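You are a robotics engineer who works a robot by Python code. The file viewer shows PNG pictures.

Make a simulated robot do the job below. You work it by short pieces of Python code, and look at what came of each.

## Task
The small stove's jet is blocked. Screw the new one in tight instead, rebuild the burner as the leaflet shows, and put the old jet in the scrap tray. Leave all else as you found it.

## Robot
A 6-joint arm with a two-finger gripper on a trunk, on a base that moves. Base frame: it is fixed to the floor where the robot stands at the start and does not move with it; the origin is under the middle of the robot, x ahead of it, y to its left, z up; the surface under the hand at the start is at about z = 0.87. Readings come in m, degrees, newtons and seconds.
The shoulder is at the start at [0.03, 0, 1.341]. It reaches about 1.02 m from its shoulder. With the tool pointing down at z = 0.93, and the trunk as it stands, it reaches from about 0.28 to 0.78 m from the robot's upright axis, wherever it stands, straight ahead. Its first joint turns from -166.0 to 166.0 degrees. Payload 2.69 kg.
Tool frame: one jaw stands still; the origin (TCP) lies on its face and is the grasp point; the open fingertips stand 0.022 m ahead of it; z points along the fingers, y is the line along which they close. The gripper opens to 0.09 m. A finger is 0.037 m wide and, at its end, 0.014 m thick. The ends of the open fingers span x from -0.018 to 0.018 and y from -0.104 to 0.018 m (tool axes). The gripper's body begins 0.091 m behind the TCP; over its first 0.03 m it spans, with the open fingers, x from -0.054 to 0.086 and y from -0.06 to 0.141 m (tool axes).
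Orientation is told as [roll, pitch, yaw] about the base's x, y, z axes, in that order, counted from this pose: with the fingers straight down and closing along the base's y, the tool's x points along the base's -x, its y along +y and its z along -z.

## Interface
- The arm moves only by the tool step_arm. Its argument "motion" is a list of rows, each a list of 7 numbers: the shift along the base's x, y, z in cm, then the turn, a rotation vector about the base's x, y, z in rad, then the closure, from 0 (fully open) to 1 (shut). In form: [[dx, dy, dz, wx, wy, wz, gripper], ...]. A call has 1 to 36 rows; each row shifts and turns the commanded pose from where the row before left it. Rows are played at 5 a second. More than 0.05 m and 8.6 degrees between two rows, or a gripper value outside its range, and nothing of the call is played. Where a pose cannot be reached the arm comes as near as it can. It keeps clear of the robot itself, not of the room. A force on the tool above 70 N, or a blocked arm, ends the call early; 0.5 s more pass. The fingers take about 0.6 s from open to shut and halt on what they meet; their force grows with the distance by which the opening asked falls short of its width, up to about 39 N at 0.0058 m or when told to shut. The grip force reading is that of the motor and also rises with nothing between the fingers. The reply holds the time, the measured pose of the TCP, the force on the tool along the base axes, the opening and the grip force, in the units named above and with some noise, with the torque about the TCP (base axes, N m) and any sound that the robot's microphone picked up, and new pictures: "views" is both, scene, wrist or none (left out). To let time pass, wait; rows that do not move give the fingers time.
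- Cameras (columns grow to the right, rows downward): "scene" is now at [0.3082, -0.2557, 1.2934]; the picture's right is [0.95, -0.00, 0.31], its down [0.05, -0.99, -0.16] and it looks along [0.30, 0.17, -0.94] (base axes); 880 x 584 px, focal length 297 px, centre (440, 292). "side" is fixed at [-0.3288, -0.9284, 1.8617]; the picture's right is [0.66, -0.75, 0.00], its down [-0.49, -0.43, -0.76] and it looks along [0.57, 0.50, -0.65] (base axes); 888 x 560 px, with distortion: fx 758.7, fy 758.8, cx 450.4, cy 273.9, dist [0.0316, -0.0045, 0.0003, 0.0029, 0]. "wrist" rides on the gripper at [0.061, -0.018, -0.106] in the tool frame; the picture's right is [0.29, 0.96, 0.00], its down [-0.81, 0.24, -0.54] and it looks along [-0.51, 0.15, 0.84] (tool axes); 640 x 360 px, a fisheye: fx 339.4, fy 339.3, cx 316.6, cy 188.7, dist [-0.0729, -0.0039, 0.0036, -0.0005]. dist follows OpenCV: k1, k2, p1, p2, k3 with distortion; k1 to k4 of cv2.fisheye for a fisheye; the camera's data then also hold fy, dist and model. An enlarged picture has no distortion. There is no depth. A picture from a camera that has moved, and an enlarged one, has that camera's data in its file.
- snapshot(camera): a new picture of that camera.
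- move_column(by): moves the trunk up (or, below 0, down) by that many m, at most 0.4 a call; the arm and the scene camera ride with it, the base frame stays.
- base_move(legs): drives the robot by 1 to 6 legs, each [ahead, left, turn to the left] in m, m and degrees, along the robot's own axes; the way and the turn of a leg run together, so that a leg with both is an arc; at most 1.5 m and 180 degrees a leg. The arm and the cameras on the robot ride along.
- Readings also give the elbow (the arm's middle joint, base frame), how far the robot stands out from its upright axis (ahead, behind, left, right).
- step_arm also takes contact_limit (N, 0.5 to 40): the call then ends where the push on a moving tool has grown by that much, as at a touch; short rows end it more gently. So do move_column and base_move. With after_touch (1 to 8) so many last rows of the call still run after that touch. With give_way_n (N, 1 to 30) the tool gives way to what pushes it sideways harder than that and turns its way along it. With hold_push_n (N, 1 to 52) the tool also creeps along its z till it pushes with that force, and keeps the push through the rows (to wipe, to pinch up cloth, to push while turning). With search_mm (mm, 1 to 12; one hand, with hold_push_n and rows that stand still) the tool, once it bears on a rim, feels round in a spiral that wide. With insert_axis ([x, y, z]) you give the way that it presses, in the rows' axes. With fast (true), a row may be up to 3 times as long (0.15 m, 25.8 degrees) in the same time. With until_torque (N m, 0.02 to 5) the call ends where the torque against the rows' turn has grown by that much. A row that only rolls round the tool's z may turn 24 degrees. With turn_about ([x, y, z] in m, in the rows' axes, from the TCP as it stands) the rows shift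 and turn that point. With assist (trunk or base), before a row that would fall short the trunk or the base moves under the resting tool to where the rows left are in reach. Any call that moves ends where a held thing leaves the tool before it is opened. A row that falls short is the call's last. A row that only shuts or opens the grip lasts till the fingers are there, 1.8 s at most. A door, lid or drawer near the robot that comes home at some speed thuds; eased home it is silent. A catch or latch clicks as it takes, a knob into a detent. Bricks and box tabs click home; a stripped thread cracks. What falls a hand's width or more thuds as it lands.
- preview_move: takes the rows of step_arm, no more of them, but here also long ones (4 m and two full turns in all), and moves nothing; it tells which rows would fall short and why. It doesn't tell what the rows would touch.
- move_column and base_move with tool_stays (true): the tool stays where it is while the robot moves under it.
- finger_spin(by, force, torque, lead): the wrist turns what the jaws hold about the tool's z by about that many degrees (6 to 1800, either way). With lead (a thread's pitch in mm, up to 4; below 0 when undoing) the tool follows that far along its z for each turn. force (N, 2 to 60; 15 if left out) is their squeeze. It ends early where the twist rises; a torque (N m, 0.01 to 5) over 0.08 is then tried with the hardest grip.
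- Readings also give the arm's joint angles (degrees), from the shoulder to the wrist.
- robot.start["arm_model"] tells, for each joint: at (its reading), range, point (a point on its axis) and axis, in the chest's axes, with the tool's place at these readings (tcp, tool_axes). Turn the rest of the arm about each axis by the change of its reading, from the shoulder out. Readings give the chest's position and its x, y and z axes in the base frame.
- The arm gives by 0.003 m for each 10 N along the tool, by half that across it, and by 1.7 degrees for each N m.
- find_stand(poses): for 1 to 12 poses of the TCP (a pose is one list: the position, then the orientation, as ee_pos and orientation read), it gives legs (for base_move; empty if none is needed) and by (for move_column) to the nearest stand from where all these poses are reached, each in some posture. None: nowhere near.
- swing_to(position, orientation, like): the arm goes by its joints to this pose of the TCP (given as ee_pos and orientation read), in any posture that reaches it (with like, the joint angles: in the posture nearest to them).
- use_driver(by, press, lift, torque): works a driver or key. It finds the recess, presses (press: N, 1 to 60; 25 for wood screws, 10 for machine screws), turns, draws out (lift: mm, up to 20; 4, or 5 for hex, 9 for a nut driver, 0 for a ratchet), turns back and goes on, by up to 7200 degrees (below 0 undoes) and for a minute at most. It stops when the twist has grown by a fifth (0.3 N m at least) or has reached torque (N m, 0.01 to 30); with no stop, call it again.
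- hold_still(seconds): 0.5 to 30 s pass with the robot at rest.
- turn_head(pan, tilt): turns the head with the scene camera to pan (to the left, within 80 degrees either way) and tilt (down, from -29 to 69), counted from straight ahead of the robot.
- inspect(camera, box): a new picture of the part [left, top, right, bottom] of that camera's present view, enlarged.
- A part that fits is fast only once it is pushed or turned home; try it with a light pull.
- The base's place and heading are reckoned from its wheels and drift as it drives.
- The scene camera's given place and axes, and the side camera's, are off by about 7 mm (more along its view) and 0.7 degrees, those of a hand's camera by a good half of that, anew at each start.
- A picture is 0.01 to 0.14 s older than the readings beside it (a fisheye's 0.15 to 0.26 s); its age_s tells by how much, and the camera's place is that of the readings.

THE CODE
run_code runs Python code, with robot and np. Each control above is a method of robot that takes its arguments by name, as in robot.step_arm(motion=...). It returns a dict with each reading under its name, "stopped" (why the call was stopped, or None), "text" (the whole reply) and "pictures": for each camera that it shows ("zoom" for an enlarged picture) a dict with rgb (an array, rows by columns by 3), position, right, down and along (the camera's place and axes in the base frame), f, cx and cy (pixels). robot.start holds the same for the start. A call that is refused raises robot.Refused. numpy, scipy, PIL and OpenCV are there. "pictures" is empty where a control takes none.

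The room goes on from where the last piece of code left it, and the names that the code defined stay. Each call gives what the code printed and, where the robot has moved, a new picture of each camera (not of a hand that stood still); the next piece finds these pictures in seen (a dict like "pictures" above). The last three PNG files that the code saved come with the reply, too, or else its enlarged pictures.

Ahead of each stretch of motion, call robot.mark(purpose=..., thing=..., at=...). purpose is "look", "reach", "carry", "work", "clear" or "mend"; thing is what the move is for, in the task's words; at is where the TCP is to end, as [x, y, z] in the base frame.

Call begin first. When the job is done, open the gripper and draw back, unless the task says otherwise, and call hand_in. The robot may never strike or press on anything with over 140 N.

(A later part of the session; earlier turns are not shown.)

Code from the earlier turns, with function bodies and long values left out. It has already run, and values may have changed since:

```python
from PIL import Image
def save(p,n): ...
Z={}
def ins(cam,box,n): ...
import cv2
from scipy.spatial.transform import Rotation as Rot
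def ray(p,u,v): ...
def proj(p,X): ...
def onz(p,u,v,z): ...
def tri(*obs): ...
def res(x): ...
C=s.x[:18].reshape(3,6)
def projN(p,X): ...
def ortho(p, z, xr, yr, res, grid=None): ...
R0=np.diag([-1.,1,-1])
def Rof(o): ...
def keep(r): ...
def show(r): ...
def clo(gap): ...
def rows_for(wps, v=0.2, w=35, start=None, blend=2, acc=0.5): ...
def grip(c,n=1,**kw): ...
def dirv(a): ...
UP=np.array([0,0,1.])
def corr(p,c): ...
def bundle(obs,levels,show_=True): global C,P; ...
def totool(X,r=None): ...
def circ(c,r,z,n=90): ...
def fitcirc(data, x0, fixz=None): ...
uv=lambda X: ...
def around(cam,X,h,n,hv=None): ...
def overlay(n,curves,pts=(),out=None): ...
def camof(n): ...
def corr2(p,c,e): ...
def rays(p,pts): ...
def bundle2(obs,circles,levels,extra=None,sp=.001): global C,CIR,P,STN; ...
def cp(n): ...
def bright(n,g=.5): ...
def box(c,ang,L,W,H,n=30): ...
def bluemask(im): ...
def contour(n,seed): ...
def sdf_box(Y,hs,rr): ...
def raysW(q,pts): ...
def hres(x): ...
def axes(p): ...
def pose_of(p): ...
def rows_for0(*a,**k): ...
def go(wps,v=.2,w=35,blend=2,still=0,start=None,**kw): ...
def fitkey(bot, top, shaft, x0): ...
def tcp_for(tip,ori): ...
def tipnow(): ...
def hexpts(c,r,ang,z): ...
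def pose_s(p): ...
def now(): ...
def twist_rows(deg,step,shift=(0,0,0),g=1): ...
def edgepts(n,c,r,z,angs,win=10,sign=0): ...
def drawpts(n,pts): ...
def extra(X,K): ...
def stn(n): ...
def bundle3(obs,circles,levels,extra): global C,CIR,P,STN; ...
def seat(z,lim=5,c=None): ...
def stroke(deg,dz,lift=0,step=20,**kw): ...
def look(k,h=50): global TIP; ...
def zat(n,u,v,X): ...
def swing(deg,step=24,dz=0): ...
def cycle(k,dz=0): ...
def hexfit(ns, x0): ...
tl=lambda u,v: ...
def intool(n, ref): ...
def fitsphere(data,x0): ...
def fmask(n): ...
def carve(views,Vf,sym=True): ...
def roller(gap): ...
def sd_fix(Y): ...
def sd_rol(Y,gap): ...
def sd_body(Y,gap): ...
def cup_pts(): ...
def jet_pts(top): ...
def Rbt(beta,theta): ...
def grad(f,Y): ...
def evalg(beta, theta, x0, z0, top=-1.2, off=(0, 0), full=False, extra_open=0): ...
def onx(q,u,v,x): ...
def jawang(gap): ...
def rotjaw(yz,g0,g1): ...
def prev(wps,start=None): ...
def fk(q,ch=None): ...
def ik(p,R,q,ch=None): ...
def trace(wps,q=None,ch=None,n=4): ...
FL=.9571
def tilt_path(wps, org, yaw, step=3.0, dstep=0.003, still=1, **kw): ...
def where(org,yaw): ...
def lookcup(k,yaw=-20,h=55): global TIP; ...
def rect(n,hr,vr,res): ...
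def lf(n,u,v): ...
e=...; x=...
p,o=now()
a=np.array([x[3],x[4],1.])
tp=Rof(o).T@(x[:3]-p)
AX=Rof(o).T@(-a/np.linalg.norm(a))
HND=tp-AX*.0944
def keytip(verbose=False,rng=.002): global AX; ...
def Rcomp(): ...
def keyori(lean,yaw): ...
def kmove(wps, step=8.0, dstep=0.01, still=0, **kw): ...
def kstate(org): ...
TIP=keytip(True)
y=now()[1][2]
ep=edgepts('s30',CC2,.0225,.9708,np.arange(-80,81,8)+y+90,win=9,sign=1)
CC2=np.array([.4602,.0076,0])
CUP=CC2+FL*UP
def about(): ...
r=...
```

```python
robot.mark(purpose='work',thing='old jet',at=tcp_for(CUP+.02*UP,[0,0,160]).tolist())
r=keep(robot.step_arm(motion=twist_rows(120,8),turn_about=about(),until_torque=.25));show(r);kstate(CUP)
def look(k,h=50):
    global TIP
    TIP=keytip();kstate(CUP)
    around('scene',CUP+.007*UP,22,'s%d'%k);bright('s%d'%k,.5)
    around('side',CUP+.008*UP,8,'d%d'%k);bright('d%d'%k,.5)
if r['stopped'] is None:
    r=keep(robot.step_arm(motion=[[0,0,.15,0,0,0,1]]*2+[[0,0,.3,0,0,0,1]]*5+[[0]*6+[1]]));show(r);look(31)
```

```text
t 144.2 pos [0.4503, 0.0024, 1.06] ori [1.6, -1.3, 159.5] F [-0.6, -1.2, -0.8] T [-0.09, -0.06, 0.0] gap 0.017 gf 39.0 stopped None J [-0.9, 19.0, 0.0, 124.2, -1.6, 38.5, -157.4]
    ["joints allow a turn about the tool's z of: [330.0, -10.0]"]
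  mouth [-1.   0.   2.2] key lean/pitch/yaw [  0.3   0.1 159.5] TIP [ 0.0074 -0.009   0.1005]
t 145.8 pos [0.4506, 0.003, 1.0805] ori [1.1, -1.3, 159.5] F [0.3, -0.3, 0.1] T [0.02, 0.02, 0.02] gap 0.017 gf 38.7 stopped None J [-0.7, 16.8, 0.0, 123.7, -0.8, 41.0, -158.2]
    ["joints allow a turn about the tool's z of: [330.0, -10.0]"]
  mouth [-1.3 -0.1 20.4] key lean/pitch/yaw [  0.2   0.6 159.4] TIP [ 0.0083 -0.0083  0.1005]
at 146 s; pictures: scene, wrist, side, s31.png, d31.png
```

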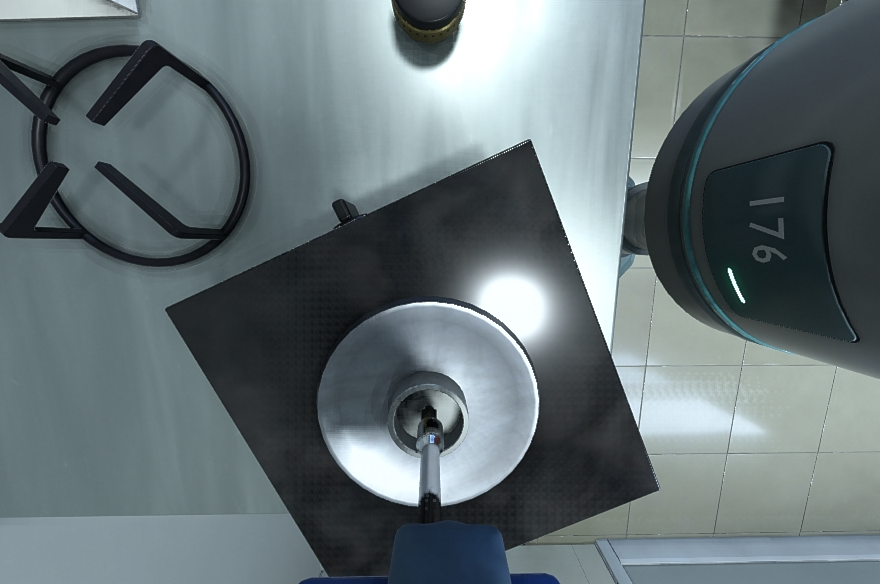

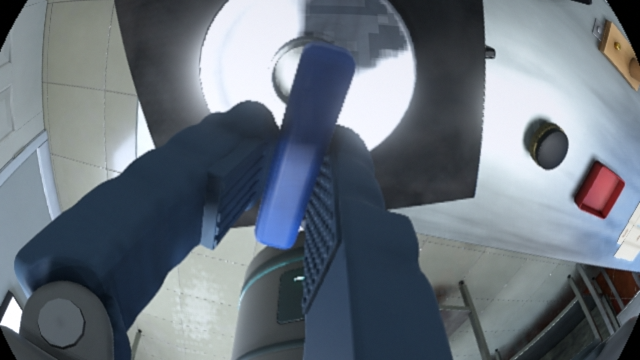

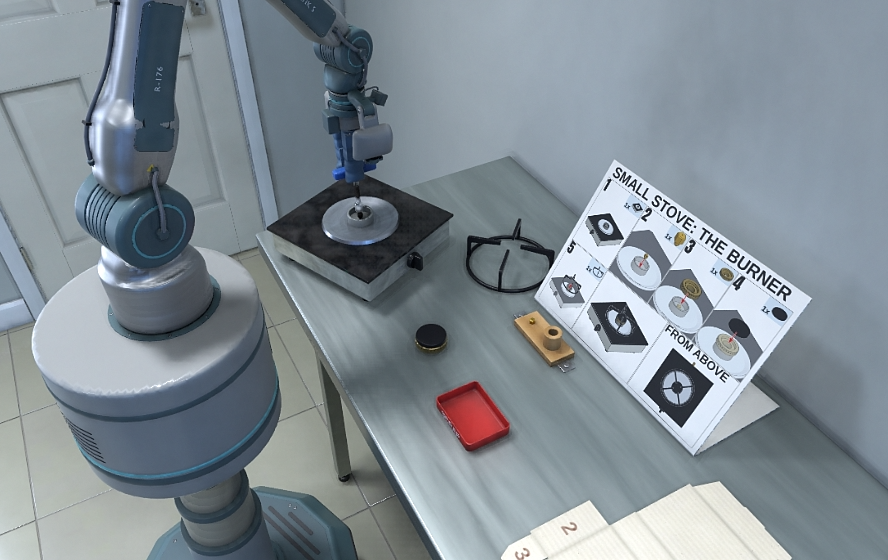

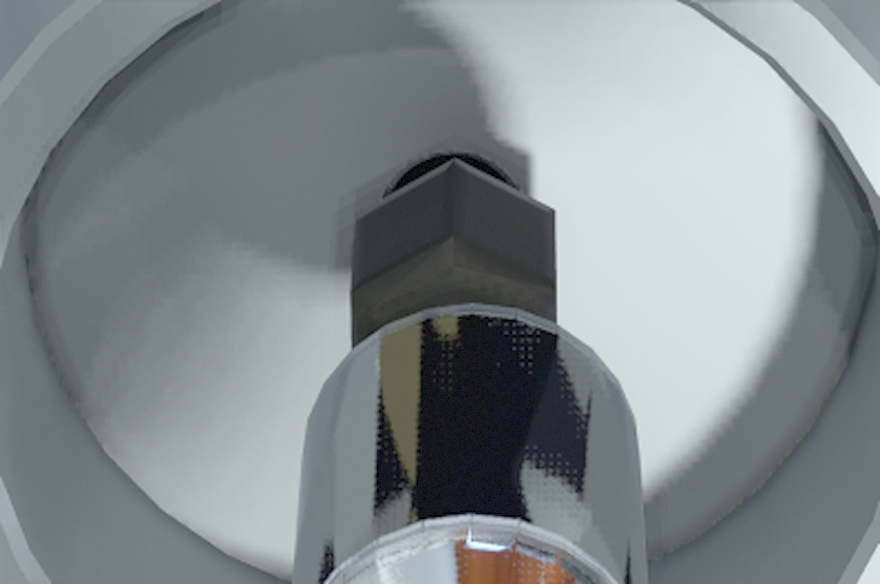

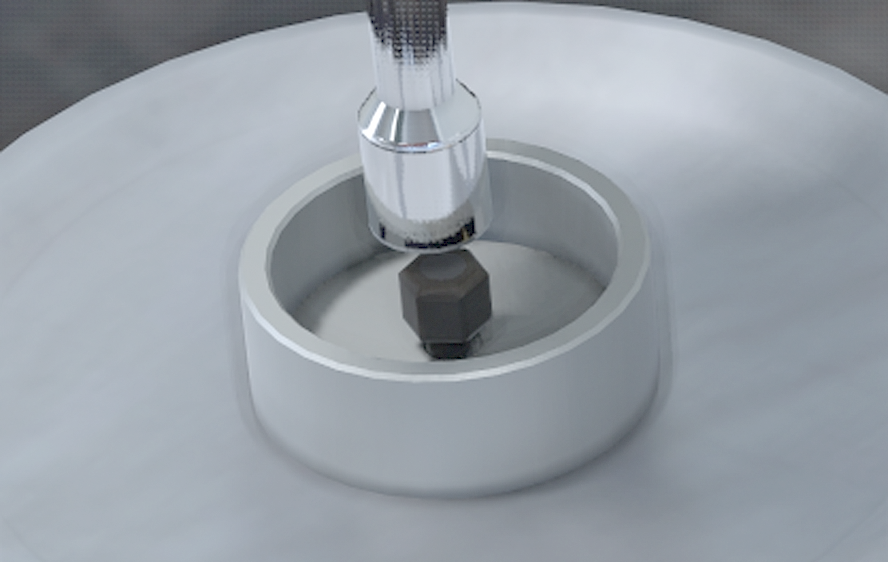

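```python
robot.mark(purpose='reach',thing='old jet',at=tcp_for(CUP+.004*UP,[0,0,-20.5]).tolist())
r=kmove([(CUP+.019*UP,0,70),(CUP+.017*UP,0,-20.5)],step=23,fast=True,still=1);TIP=keytip();kstate(CUP)
r=kmove([(CUP+.0148*UP,0,-20.5),(CUP+.0035*UP,0,-20.5)],dstep=.004,contact_limit=6);t,e=kstate(CUP)
if r['stopped'] is None:
    robot.mark(purpose='work',thing='old jet (scoop it up with the socket)',at=tcp_for(CUP+.009*dirv(70)+.005*UP,[0,0,-20.5]).tolist())
    h=dirv(70)*100
    rows=[[*(h*.0007),0,0,0,1]]*2+[[*(h*.0005+[0,0,.08]),0,0,0,1]]*3+[[*(h*.0015),0,0,0,1]]*4
    r=keep(robot.step_arm(motion=rows,contact_limit=7));show(r);TIP=keytip();kstate(CUP)
    around('side',CUP+.008*UP,8,'d32');bright('d32',.5);around('scene',CUP+.007*UP,45,'s32');bright('s32',.6)
```

```text
t 147.9 pos [0.4682, 0.0117, 1.0783] ori [1.4, -2.2, -20.2] F [0.1, 0.2, -0.2] T [0.03, -0.05, 0.01] gap 0.017 gf 38.9 stopped None J [-1.3, 17.1, 0.0, 123.7, 0.7, 36.5, 20.8]
    ["joints allow a turn about the tool's z of: [150.0, -190.0]"]
  mouth [ 0.9  0.4 18.6] key lean/pitch/yaw [  1.2  -0.2 -20.1] TIP [ 0.0085 -0.0072  0.1005]
t 149.1 pos [0.4675, 0.0139, 1.0605] ori [0.1, -1.7, -20.5] F [0.1, 0.5, -1.2] T [0.04, -0.03, 0.0] gap 0.017 gf 38.8 stopped None J [-2.2, 19.3, 0.0, 123.8, -1.2, 35.1, 23.7]
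    ["joints allow a turn about the tool's z of: [150.0, -190.0]"]
  mouth [-0.5  0.5  1.6] key lean/pitch/yaw [ -0.2   0.2 -20.6] TIP [ 0.0085 -0.0072  0.1005]
t 151.5 pos [0.4695, 0.0188, 1.0636] ori [-0.9, -1.8, -20.4] F [0.3, -1.1, -0.9] T [-0.11, 0.03, -0.02] gap 0.017 gf 38.8 stopped stopped in row 9: the force on the tool changed by as much as was asked; the commanded pose now lies on the row's line, as far along as the tool got J [-3.3, 19.4, 0.0, 123.1, -2.7, 36.2, 25.9]
    ["joints allow a turn about the tool's z of: [140.0, -190.0]", "stopped in row 9: the force on the tool changed by as much as was asked; the commanded pose now lies on the row's line, as far along as the tool got"]
  mouth [0.6 1.8 4.7] key lean/pitch/yaw [ -2.1  -0.1 -20.5] TIP [ 0.0079 -0.0089  0.1005]
at 152 s; pictures: scene, wrist, side, d32.png, s32.png
```

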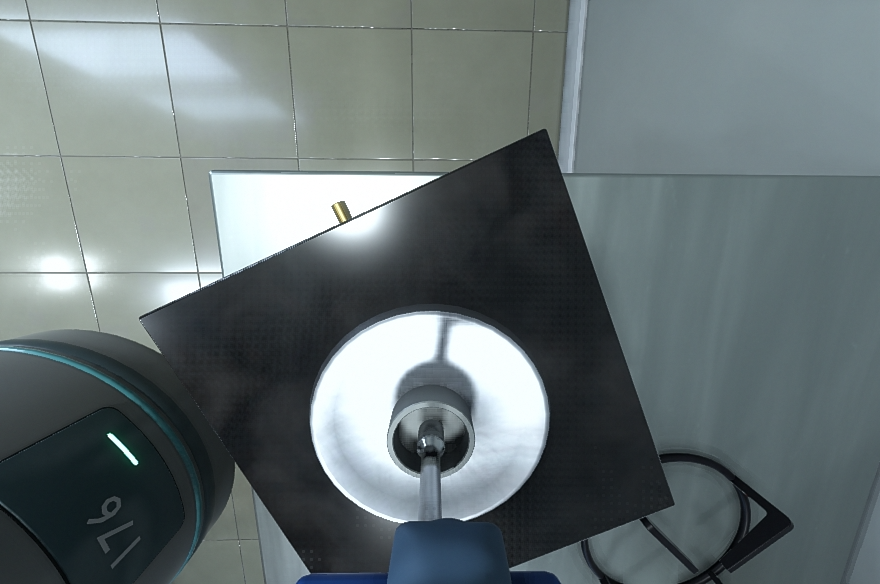

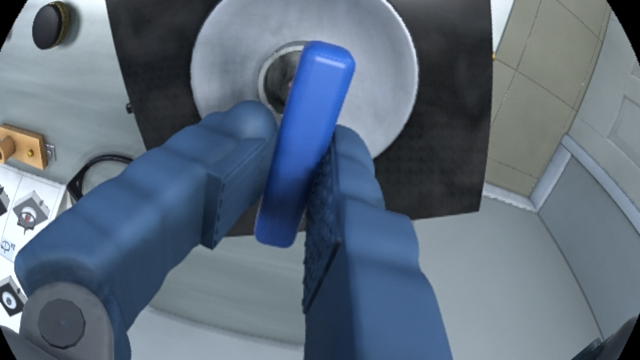

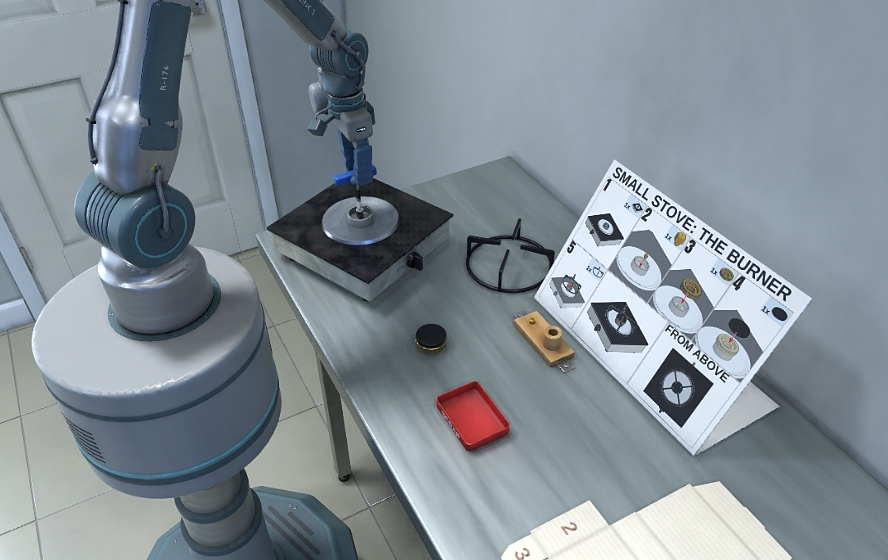

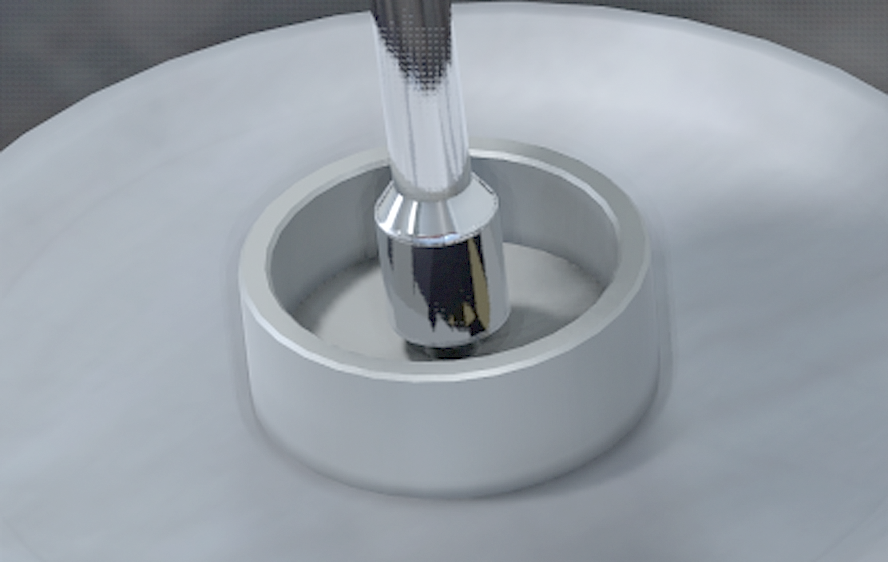

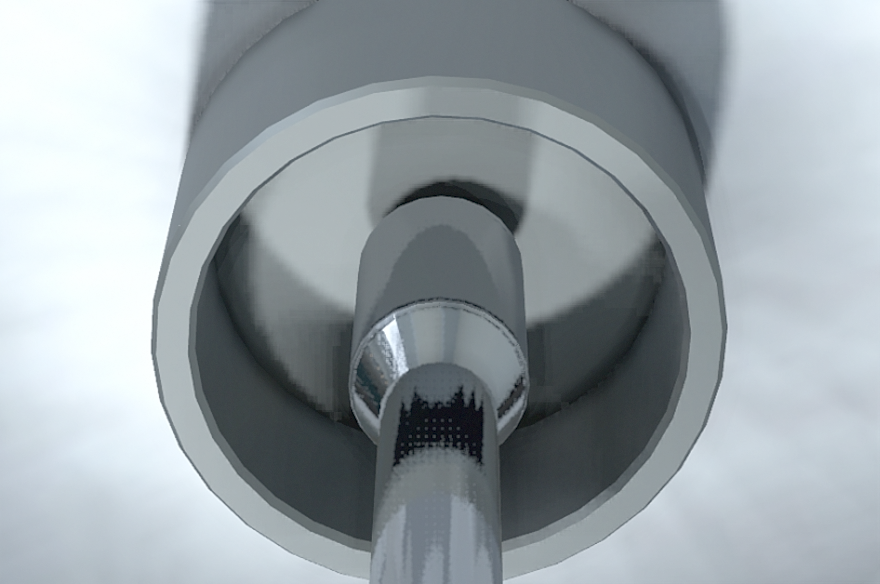

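```python
h=dirv(70)*100
r=keep(robot.step_arm(motion=[[0,0,-.15,0,0,0,1],[*(h*.0012),0,0,0,1],[*(h*.001),0,0,0,1]]+[[0]*6+[1]]*3));show(r);TIP=keytip();kstate(CUP)
r=keep(robot.step_arm(motion=[[*(h*.0002+[0,0,.1]),0,0,0,1]]*3+[[0]*6+[1]]*3));show(r);TIP=keytip();kstate(CUP)
around('side',CUP+.008*UP,8,'d33');bright('d33',.5)
```

```text
t 152.8 pos [0.4699, 0.0183, 1.0622] ori [-1.1, -1.8, -20.3] F [-0.7, -4.4, 0.7] T [-0.44, 0.14, 0.01] gap 0.017 gf 38.8 stopped None J [-3.6, 19.6, 0.0, 123.0, -3.2, 36.1, 26.4]
    ['mean force: [-1.02, -4.17, -0.28]', "joints allow a turn about the tool's z of: [140.0, -190.0]"]
  mouth [-0.1  0.5  3.4] key lean/pitch/yaw [ -3.3  -0.1 -20.4] TIP [ 0.0079 -0.0104  0.1005]
t 154.1 pos [0.4697, 0.0192, 1.0659] ori [-1.1, -1.8, -20.3] F [-1.9, -4.9, -1.0] T [-0.41, 0.12, 0.06] gap 0.017 gf 38.9 stopped None J [-3.6, 19.4, 0.0, 122.8, -3.1, 36.7, 26.4]
    ['mean force: [-1.75, -4.25, -1.39]', "joints allow a turn about the tool's z of: [140.0, -190.0]"]
  mouth [0.1 0.5 6.2] key lean/pitch/yaw [ -3.6  -0.1 -20.4] TIP [ 0.0078 -0.0108  0.1005]
at 154 s; pictures: scene, wrist, side, d33.png
```

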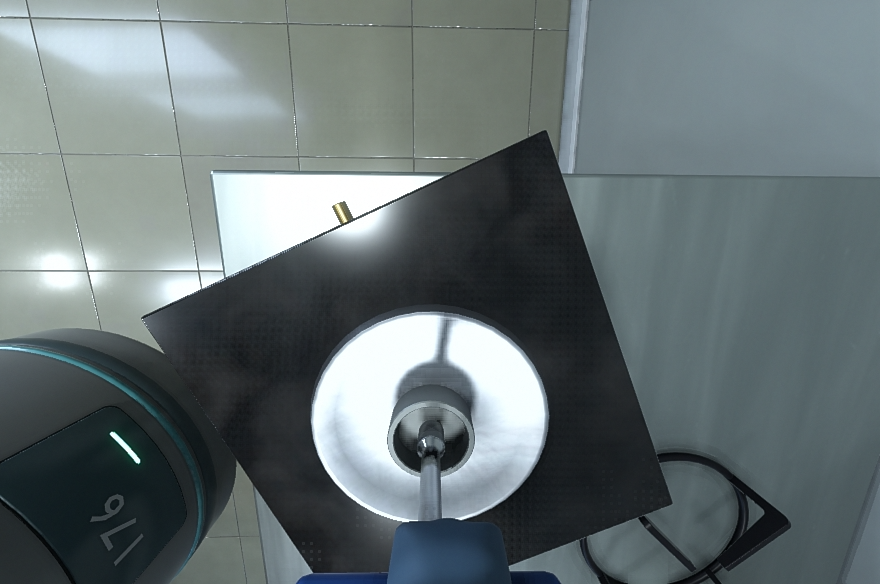

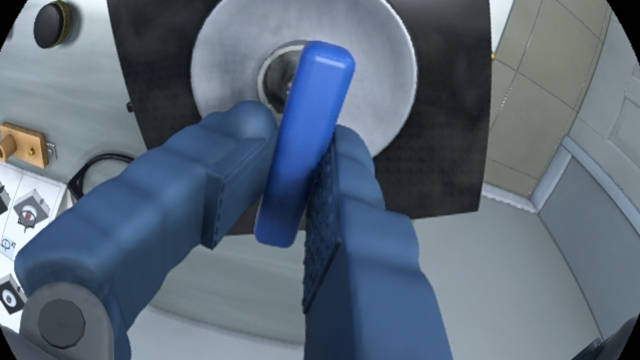

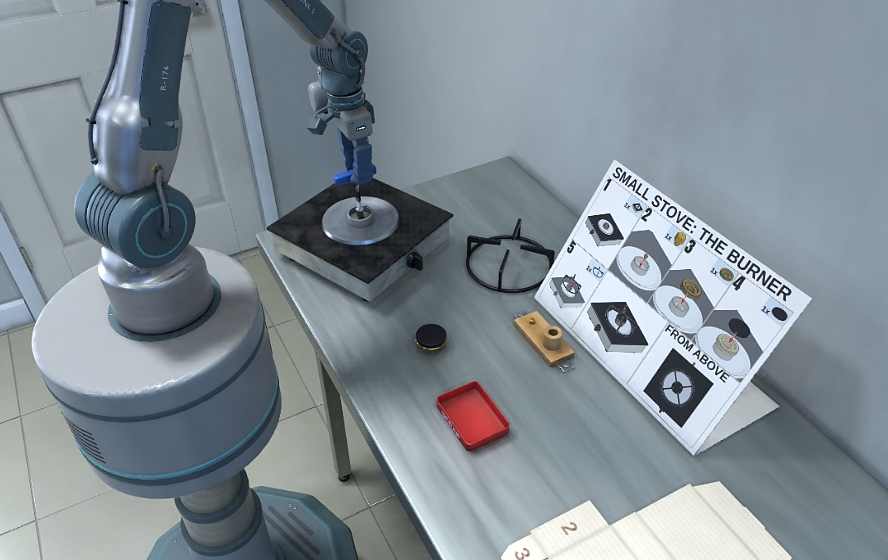

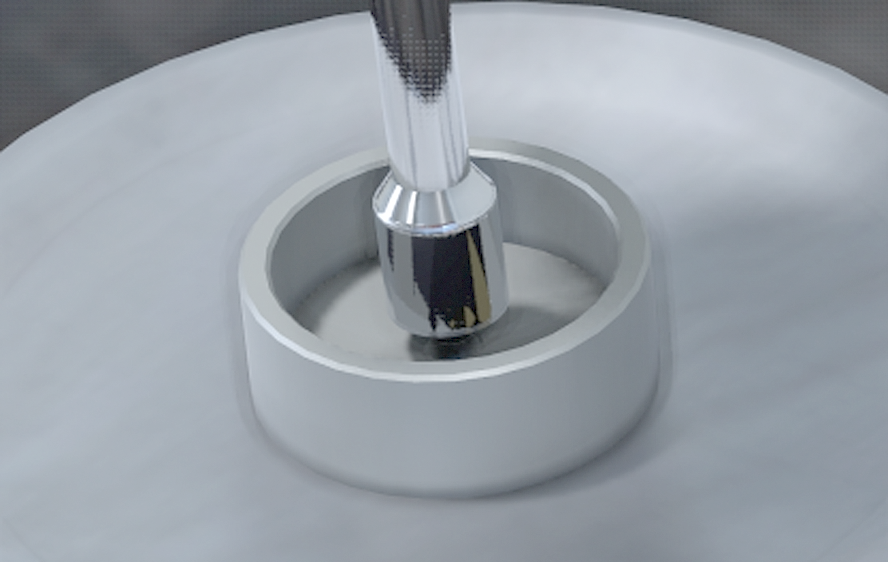

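```python
T=[]
for n in['d31','d32','d33']:
    im=(255*np.clip((Z[n]['rgb']/255.)*2.2,0,1)**.45).astype(np.uint8)[290:380,385:515];T.append(cv2.resize(im,None,fx=5,fy=5,interpolation=cv2.INTER_CUBIC))
Image.fromarray(np.hstack(T)).save('a.png');keytip(True)
```

```text
at 154 s; pictures: a.png, k.png
```

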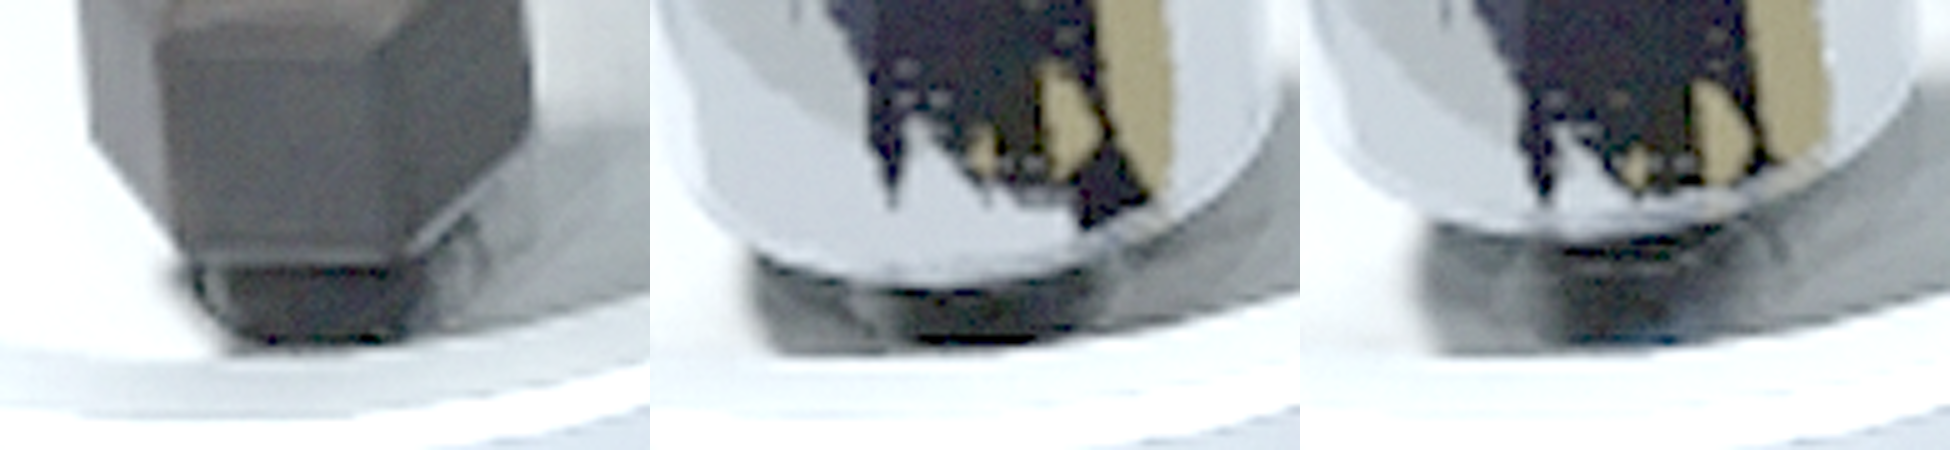

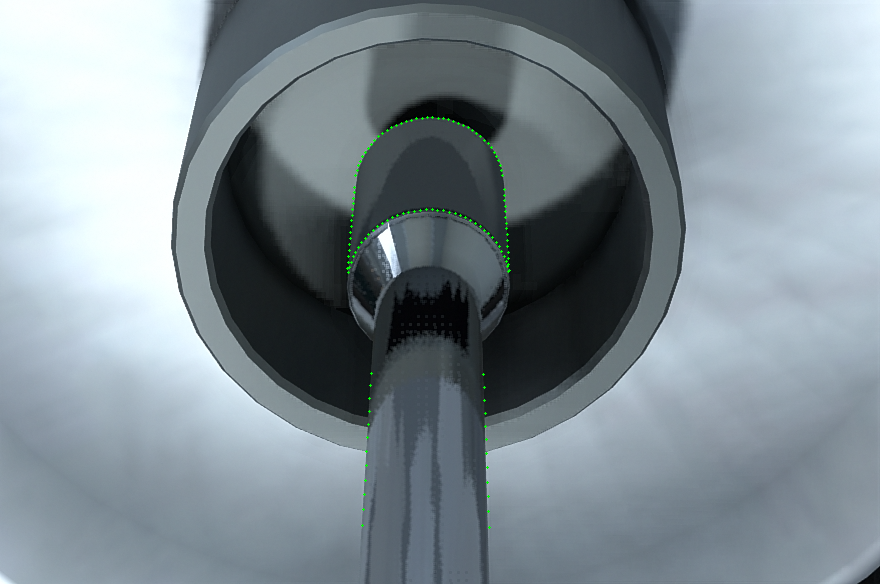

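```python
r=keep(robot.step_arm(motion=[[0,0,.05,0,0,0,1]]*6+[[0]*6+[1]]*2,contact_limit=2.5));show(r);TIP=keytip(rng=.003);kstate(CUP)
around('side',CUP+.008*UP,8,'d34');bright('d34',.5)
T=[]
for n in['d33','d34']:
    im=(255*np.clip((Z[n]['rgb']/255.)*2.2,0,1)**.45).astype(np.uint8)[270:380,385:515];T.append(cv2.resize(im,None,fx=5,fy=5,interpolation=cv2.INTER_CUBIC))
Image.fromarray(np.hstack(T)).save('a.png')
```

```text
t 155.2 pos [0.4712, 0.0196, 1.0666] ori [-0.9, -1.7, -20.3] F [-1.1, -1.9, -0.6] T [-0.15, 0.04, 0.03] gap 0.0174 gf 38.9 stopped stopped in row 3: the force on the tool changed by as much as was asked; the commanded pose now lies on the row's line, as far along as the tool got J [-3.5, 19.3, 0.0, 122.8, -2.5, 36.6, 25.8]
    ["joints allow a turn about the tool's z of: [140.0, -190.0]", "stopped in row 3: the force on the tool changed by as much as was asked; the commanded pose now lies on the row's line, as far along as the tool got"]
  mouth [0.1 0.5 6.7] key lean/pitch/yaw [ -4.   -0.  -20.5] TIP [ 0.0078 -0.012   0.1005]
at 155 s; pictures: scene, wrist, side, d34.png, a.png
```

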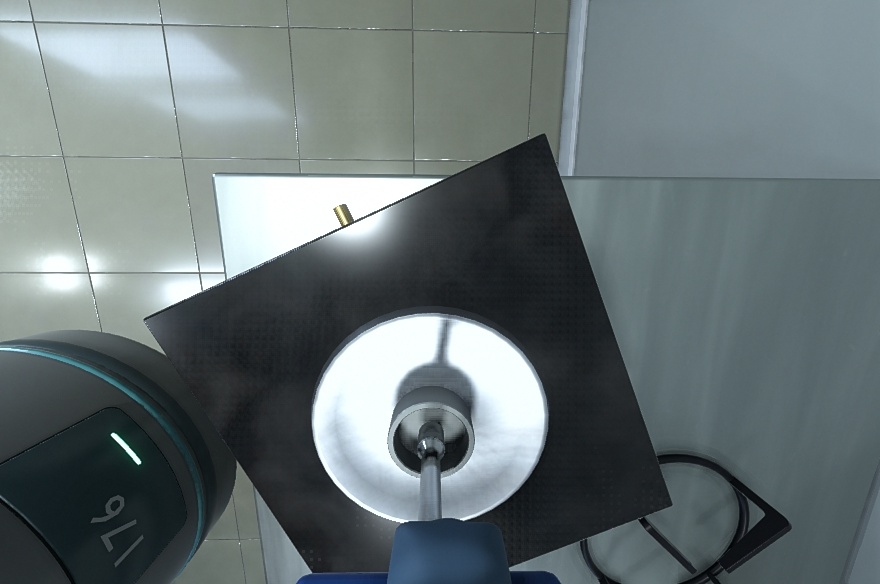

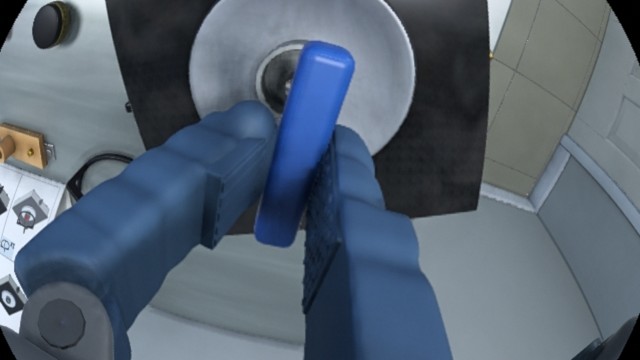

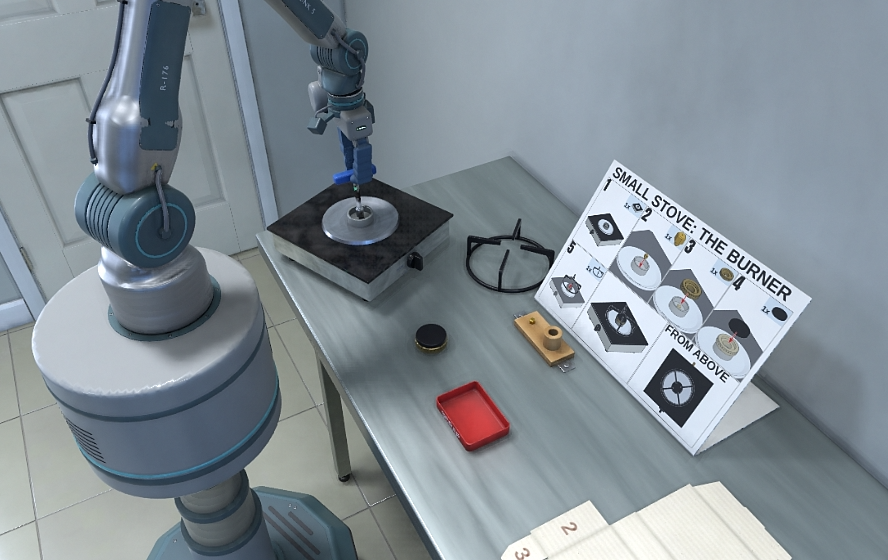

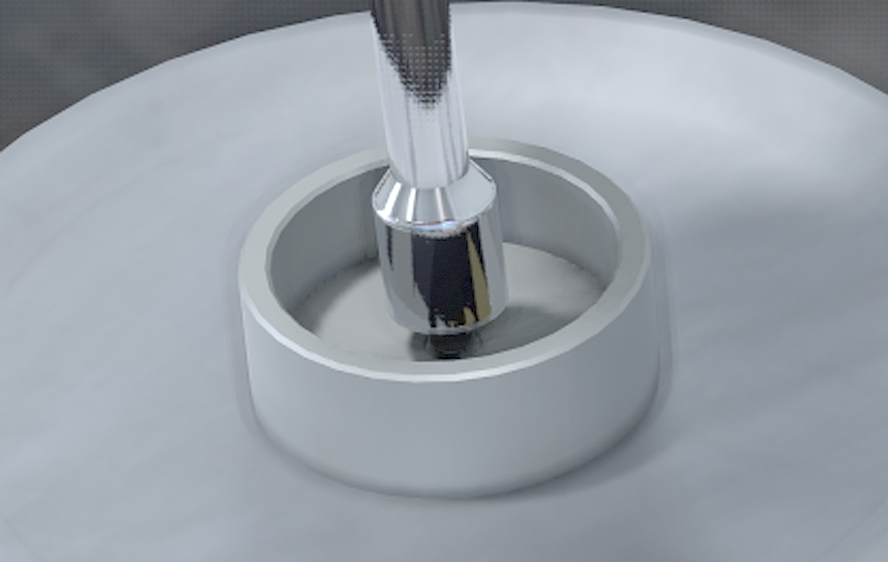

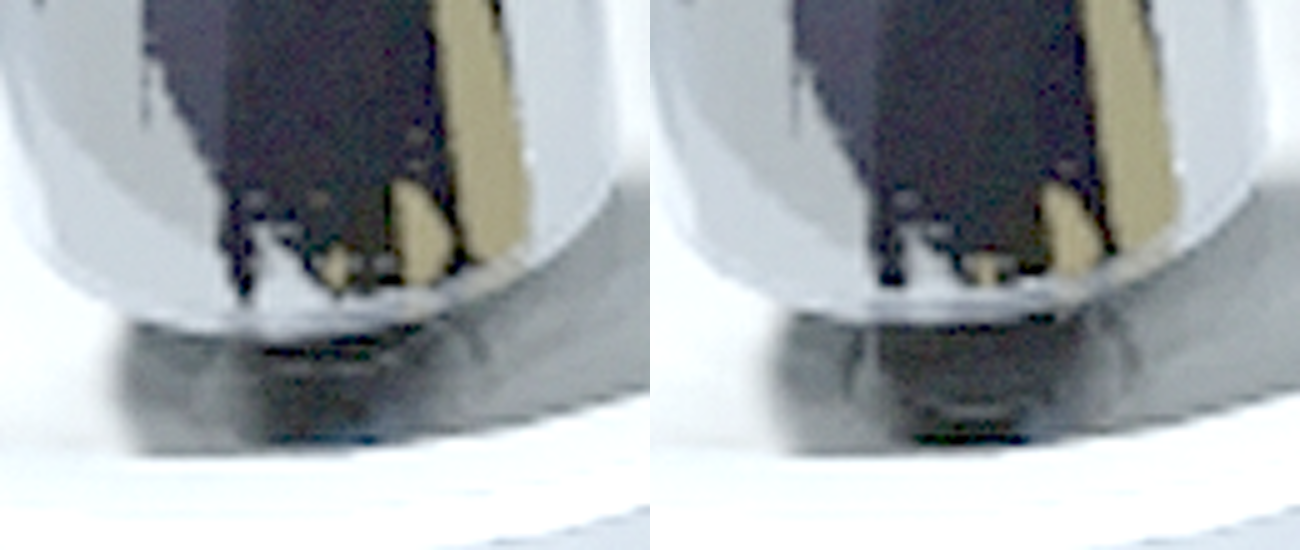

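```python
h=dirv(70)*100
r=keep(robot.step_arm(motion=[[*(-h*.001),0,0,0,1]]+[[*(-h*.0005+[0,0,-.18]),0,0,0,1]]*3+[[*(-h*.0015),0,0,0,1]]*3+[[0]*6+[1]]*3));show(r);TIP=keytip(rng=.005);kstate(CUP)
```

```text
t 157.2 pos [0.4673, 0.0148, 1.06] ori [-0.1, -1.8, -20.3] F [0.1, 0.8, 0.9] T [0.07, -0.06, 0.02] gap 0.0168 gf 38.8 stopped None J [-2.3, 19.4, 0.0, 123.6, -1.2, 35.3, 23.7]
    ['mean force: [0.55, 0.59, 0.35]', "joints allow a turn about the tool's z of: [150.0, -190.0]"]
  mouth [-0.5 -0.3  1.3] key lean/pitch/yaw [ -1.1  -0.1 -20.5] TIP [ 0.0077 -0.0087  0.1005]
at 157 s; pictures: scene, wrist, side, 420_zoom.png
```

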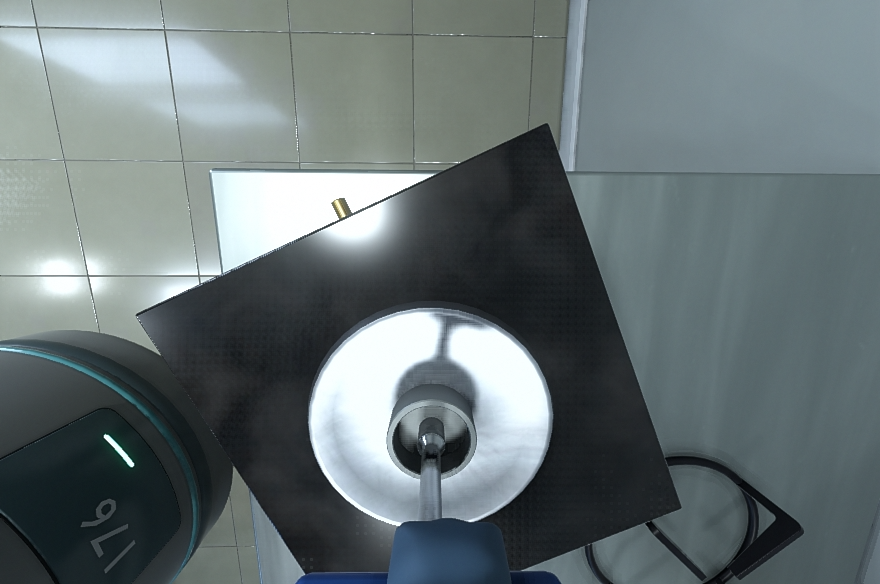

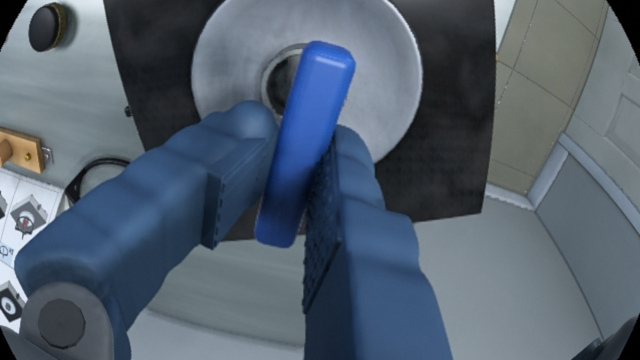

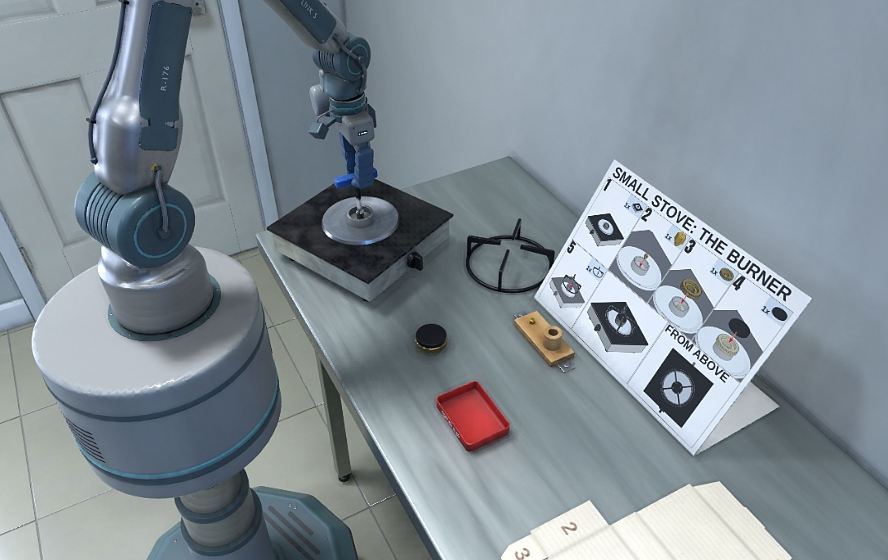

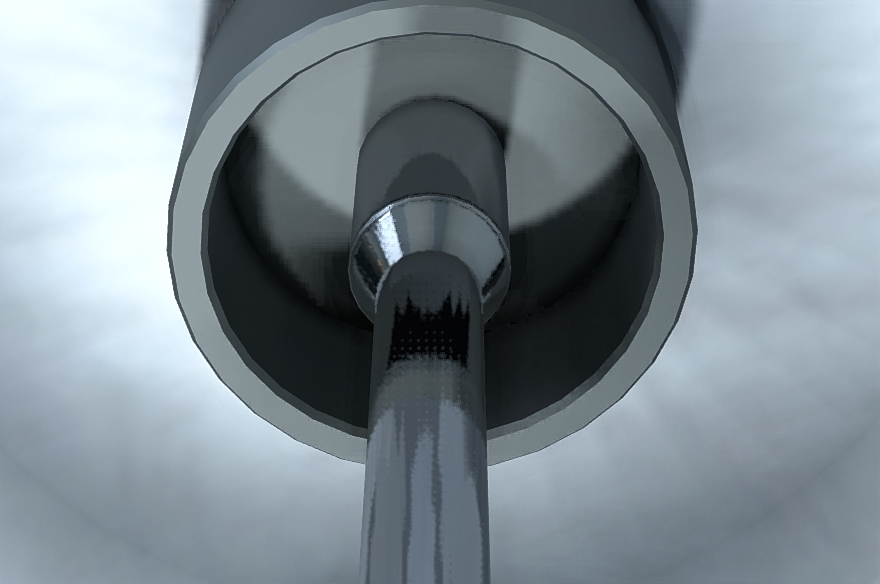

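```python
import inspect as _i
sc=robot.snapshot(camera='scene')['pictures']['scene'];sd=robot.snapshot(camera='side')['pictures']['side'];wr=robot.snapshot(camera='wrist')['pictures']['wrist']
from PIL import Image
Image.fromarray(sc['rgb']).save('a.png');Image.fromarray(sd['rgb']).save('b.png');Image.fromarray(wr['rgb']).save('c.png')
print(robot.start.keys())
```

```text
dict_keys(['stopped', 'text', 't', 'ee_pos', 'orientation', 'wrist_force', 'wrist_torque', 'finger_gap', 'finger_force', 'joint angles', 'elbow', 'trunk travel left (down, up)', 'robot x, y, heading', 'stands out', 'chest position', 'chest axes', 'head pan, tilt', 'pictures', 'arm_model'])
at 157 s; pictures: a.png, b.png, c.png
```

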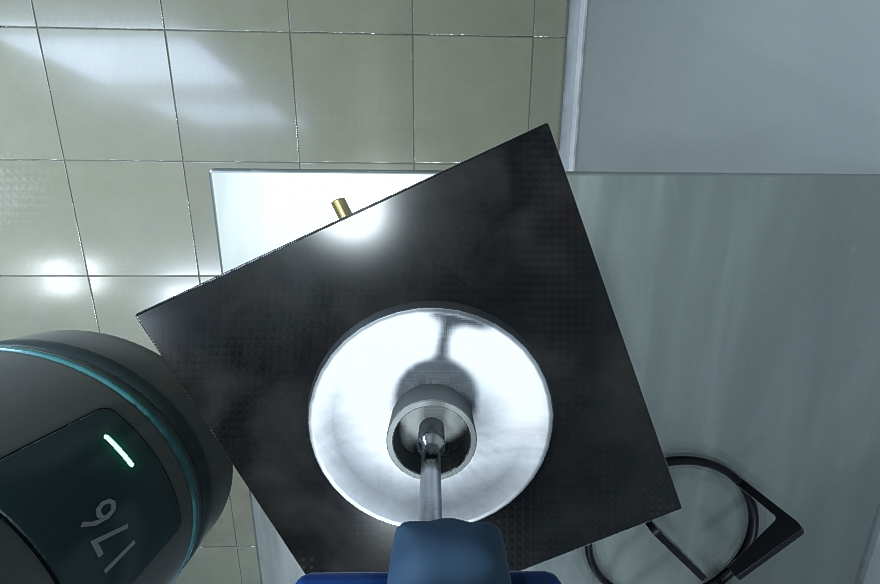

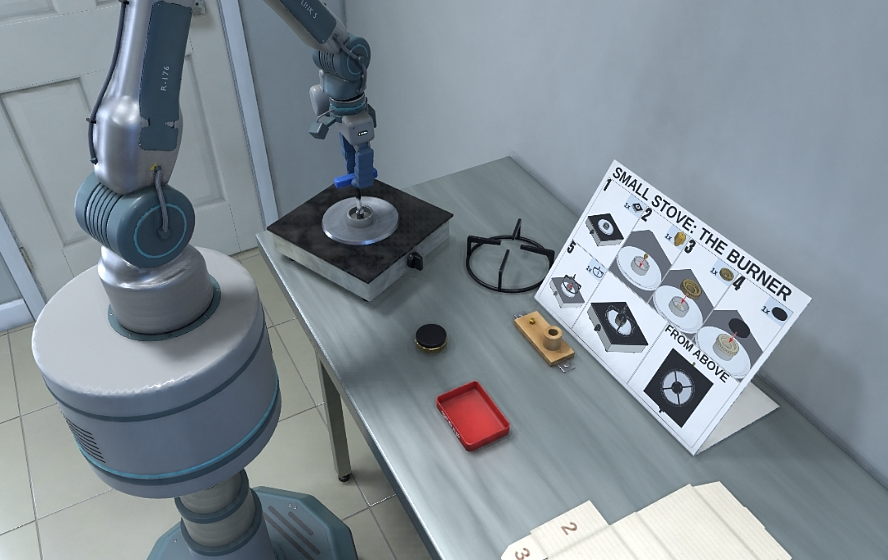

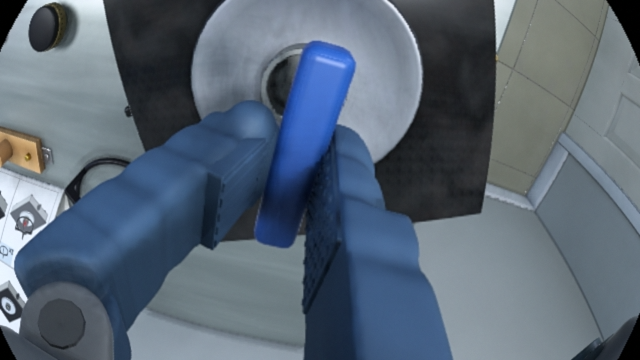

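```python
OJ=np.array([CUP[0],CUP[1],0.9652])
robot.mark(purpose="work",thing="old jet",at=[0.466,0.012,1.067])
d=-dirv(70)
r=keep(robot.step_arm(motion=[[d[0]*.08,d[1]*.08,0,0,0,0,1]]*2+[[0]*6+[1]]*3));show(r)
look(1)
```

```text
t 158.3 pos [0.4673, 0.0143, 1.0603] ori [0.0, -1.8, -20.3] F [1.5, 2.0, 0.2] T [0.18, -0.1, -0.05] gap 0.0168 gf 38.8 stopped None J [-2.0, 19.3, 0.0, 123.8, -0.9, 35.1, 23.1]
    ['mean force: [1.03, 1.92, 0.25]', "joints allow a turn about the tool's z of: [150.0, -190.0]"]
  mouth [-0.3 -0.3  1.4] key lean/pitch/yaw [ -0.3  -0.1 -20.5] TIP [ 0.0076 -0.0076  0.1005]
at 158 s; pictures: scene, wrist, side, s1.png, d1.png
```

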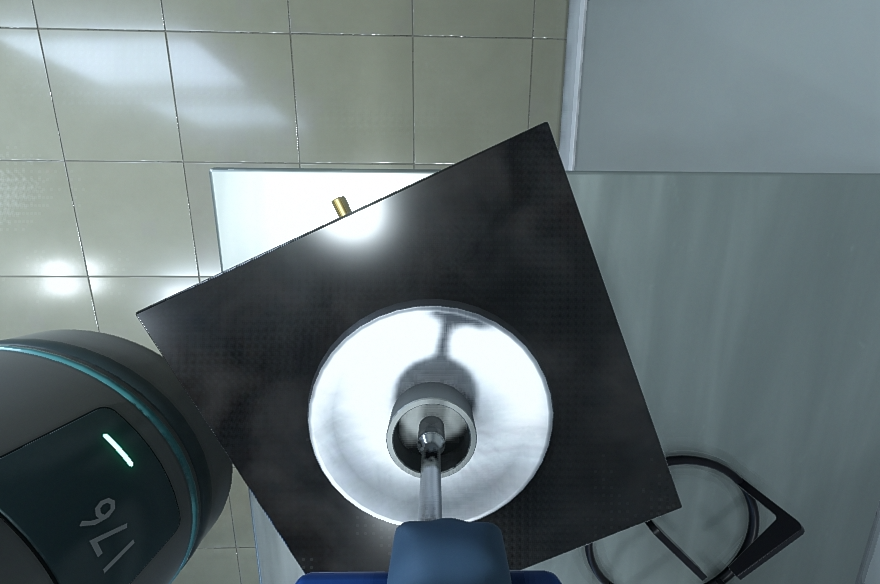

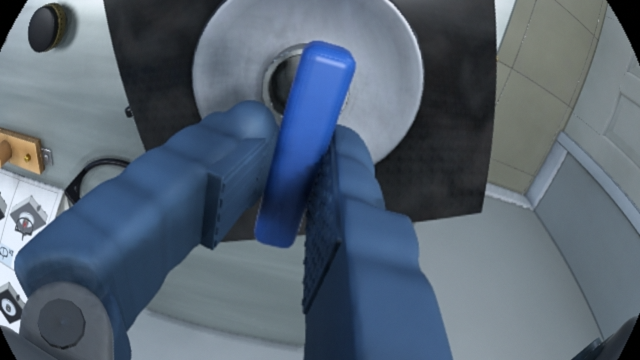

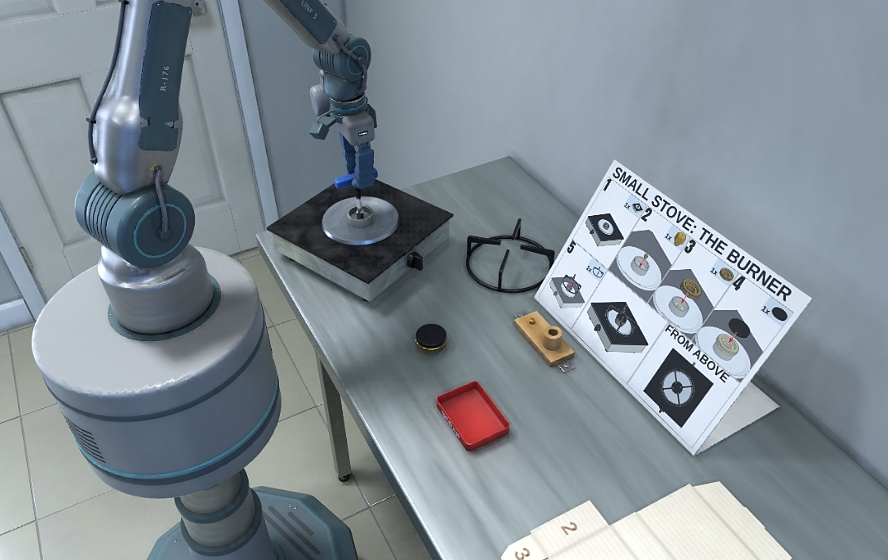

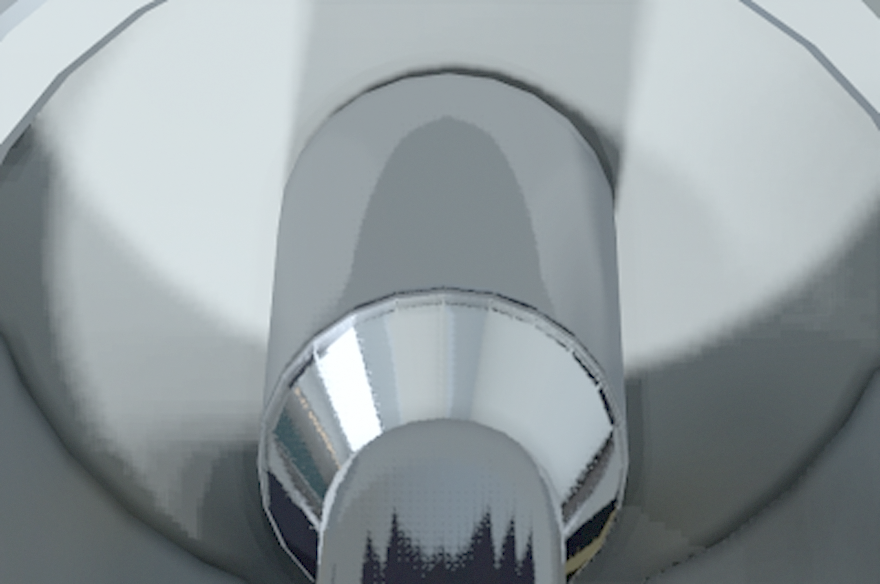

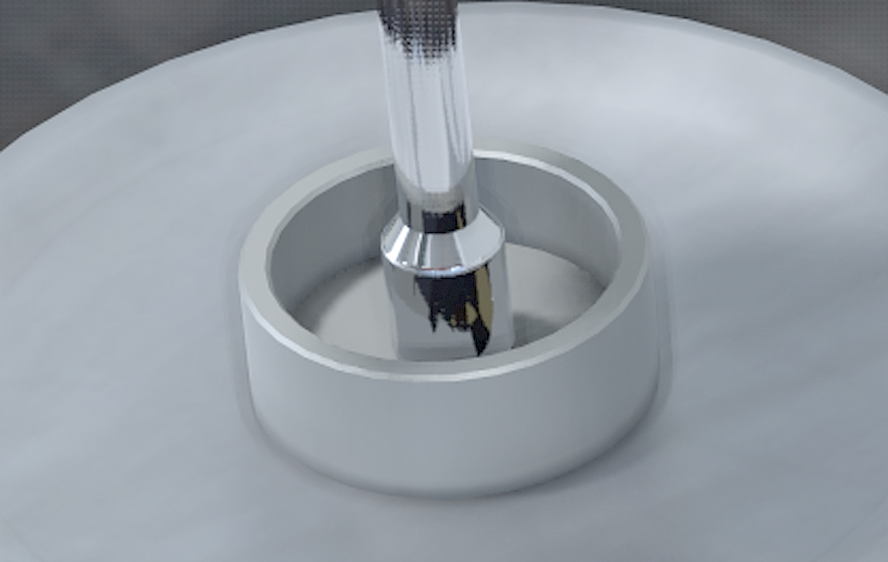

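```python
rows=[[d[0]*.05,d[1]*.05,0,0,0,0,1]]+[[d[0]*.008,d[1]*.008,.08,0,0,0,1]]*7+[[0]*6+[1]]*3
r=keep(robot.step_arm(motion=rows));show(r)
look(2)
```

```text
t 160.6 pos [0.4681, 0.0114, 1.0658] ori [0.0, -1.7, -20.3] F [0.1, 1.5, -1.6] T [0.16, -0.05, -0.03] gap 0.0168 gf 39.0 stopped None J [-1.9, 18.8, 0.0, 123.6, -0.9, 36.0, 23.1]
    ['mean force: [0.33, 1.36, -1.13]', "joints allow a turn about the tool's z of: [150.0, -190.0]"]
  mouth [-0.1 -0.2  6.5] key lean/pitch/yaw [  0.5  -0.1 -20.5] TIP [ 0.0077 -0.0062  0.1005]
at 161 s; pictures: scene, wrist, side, s2.png, d2.png
```

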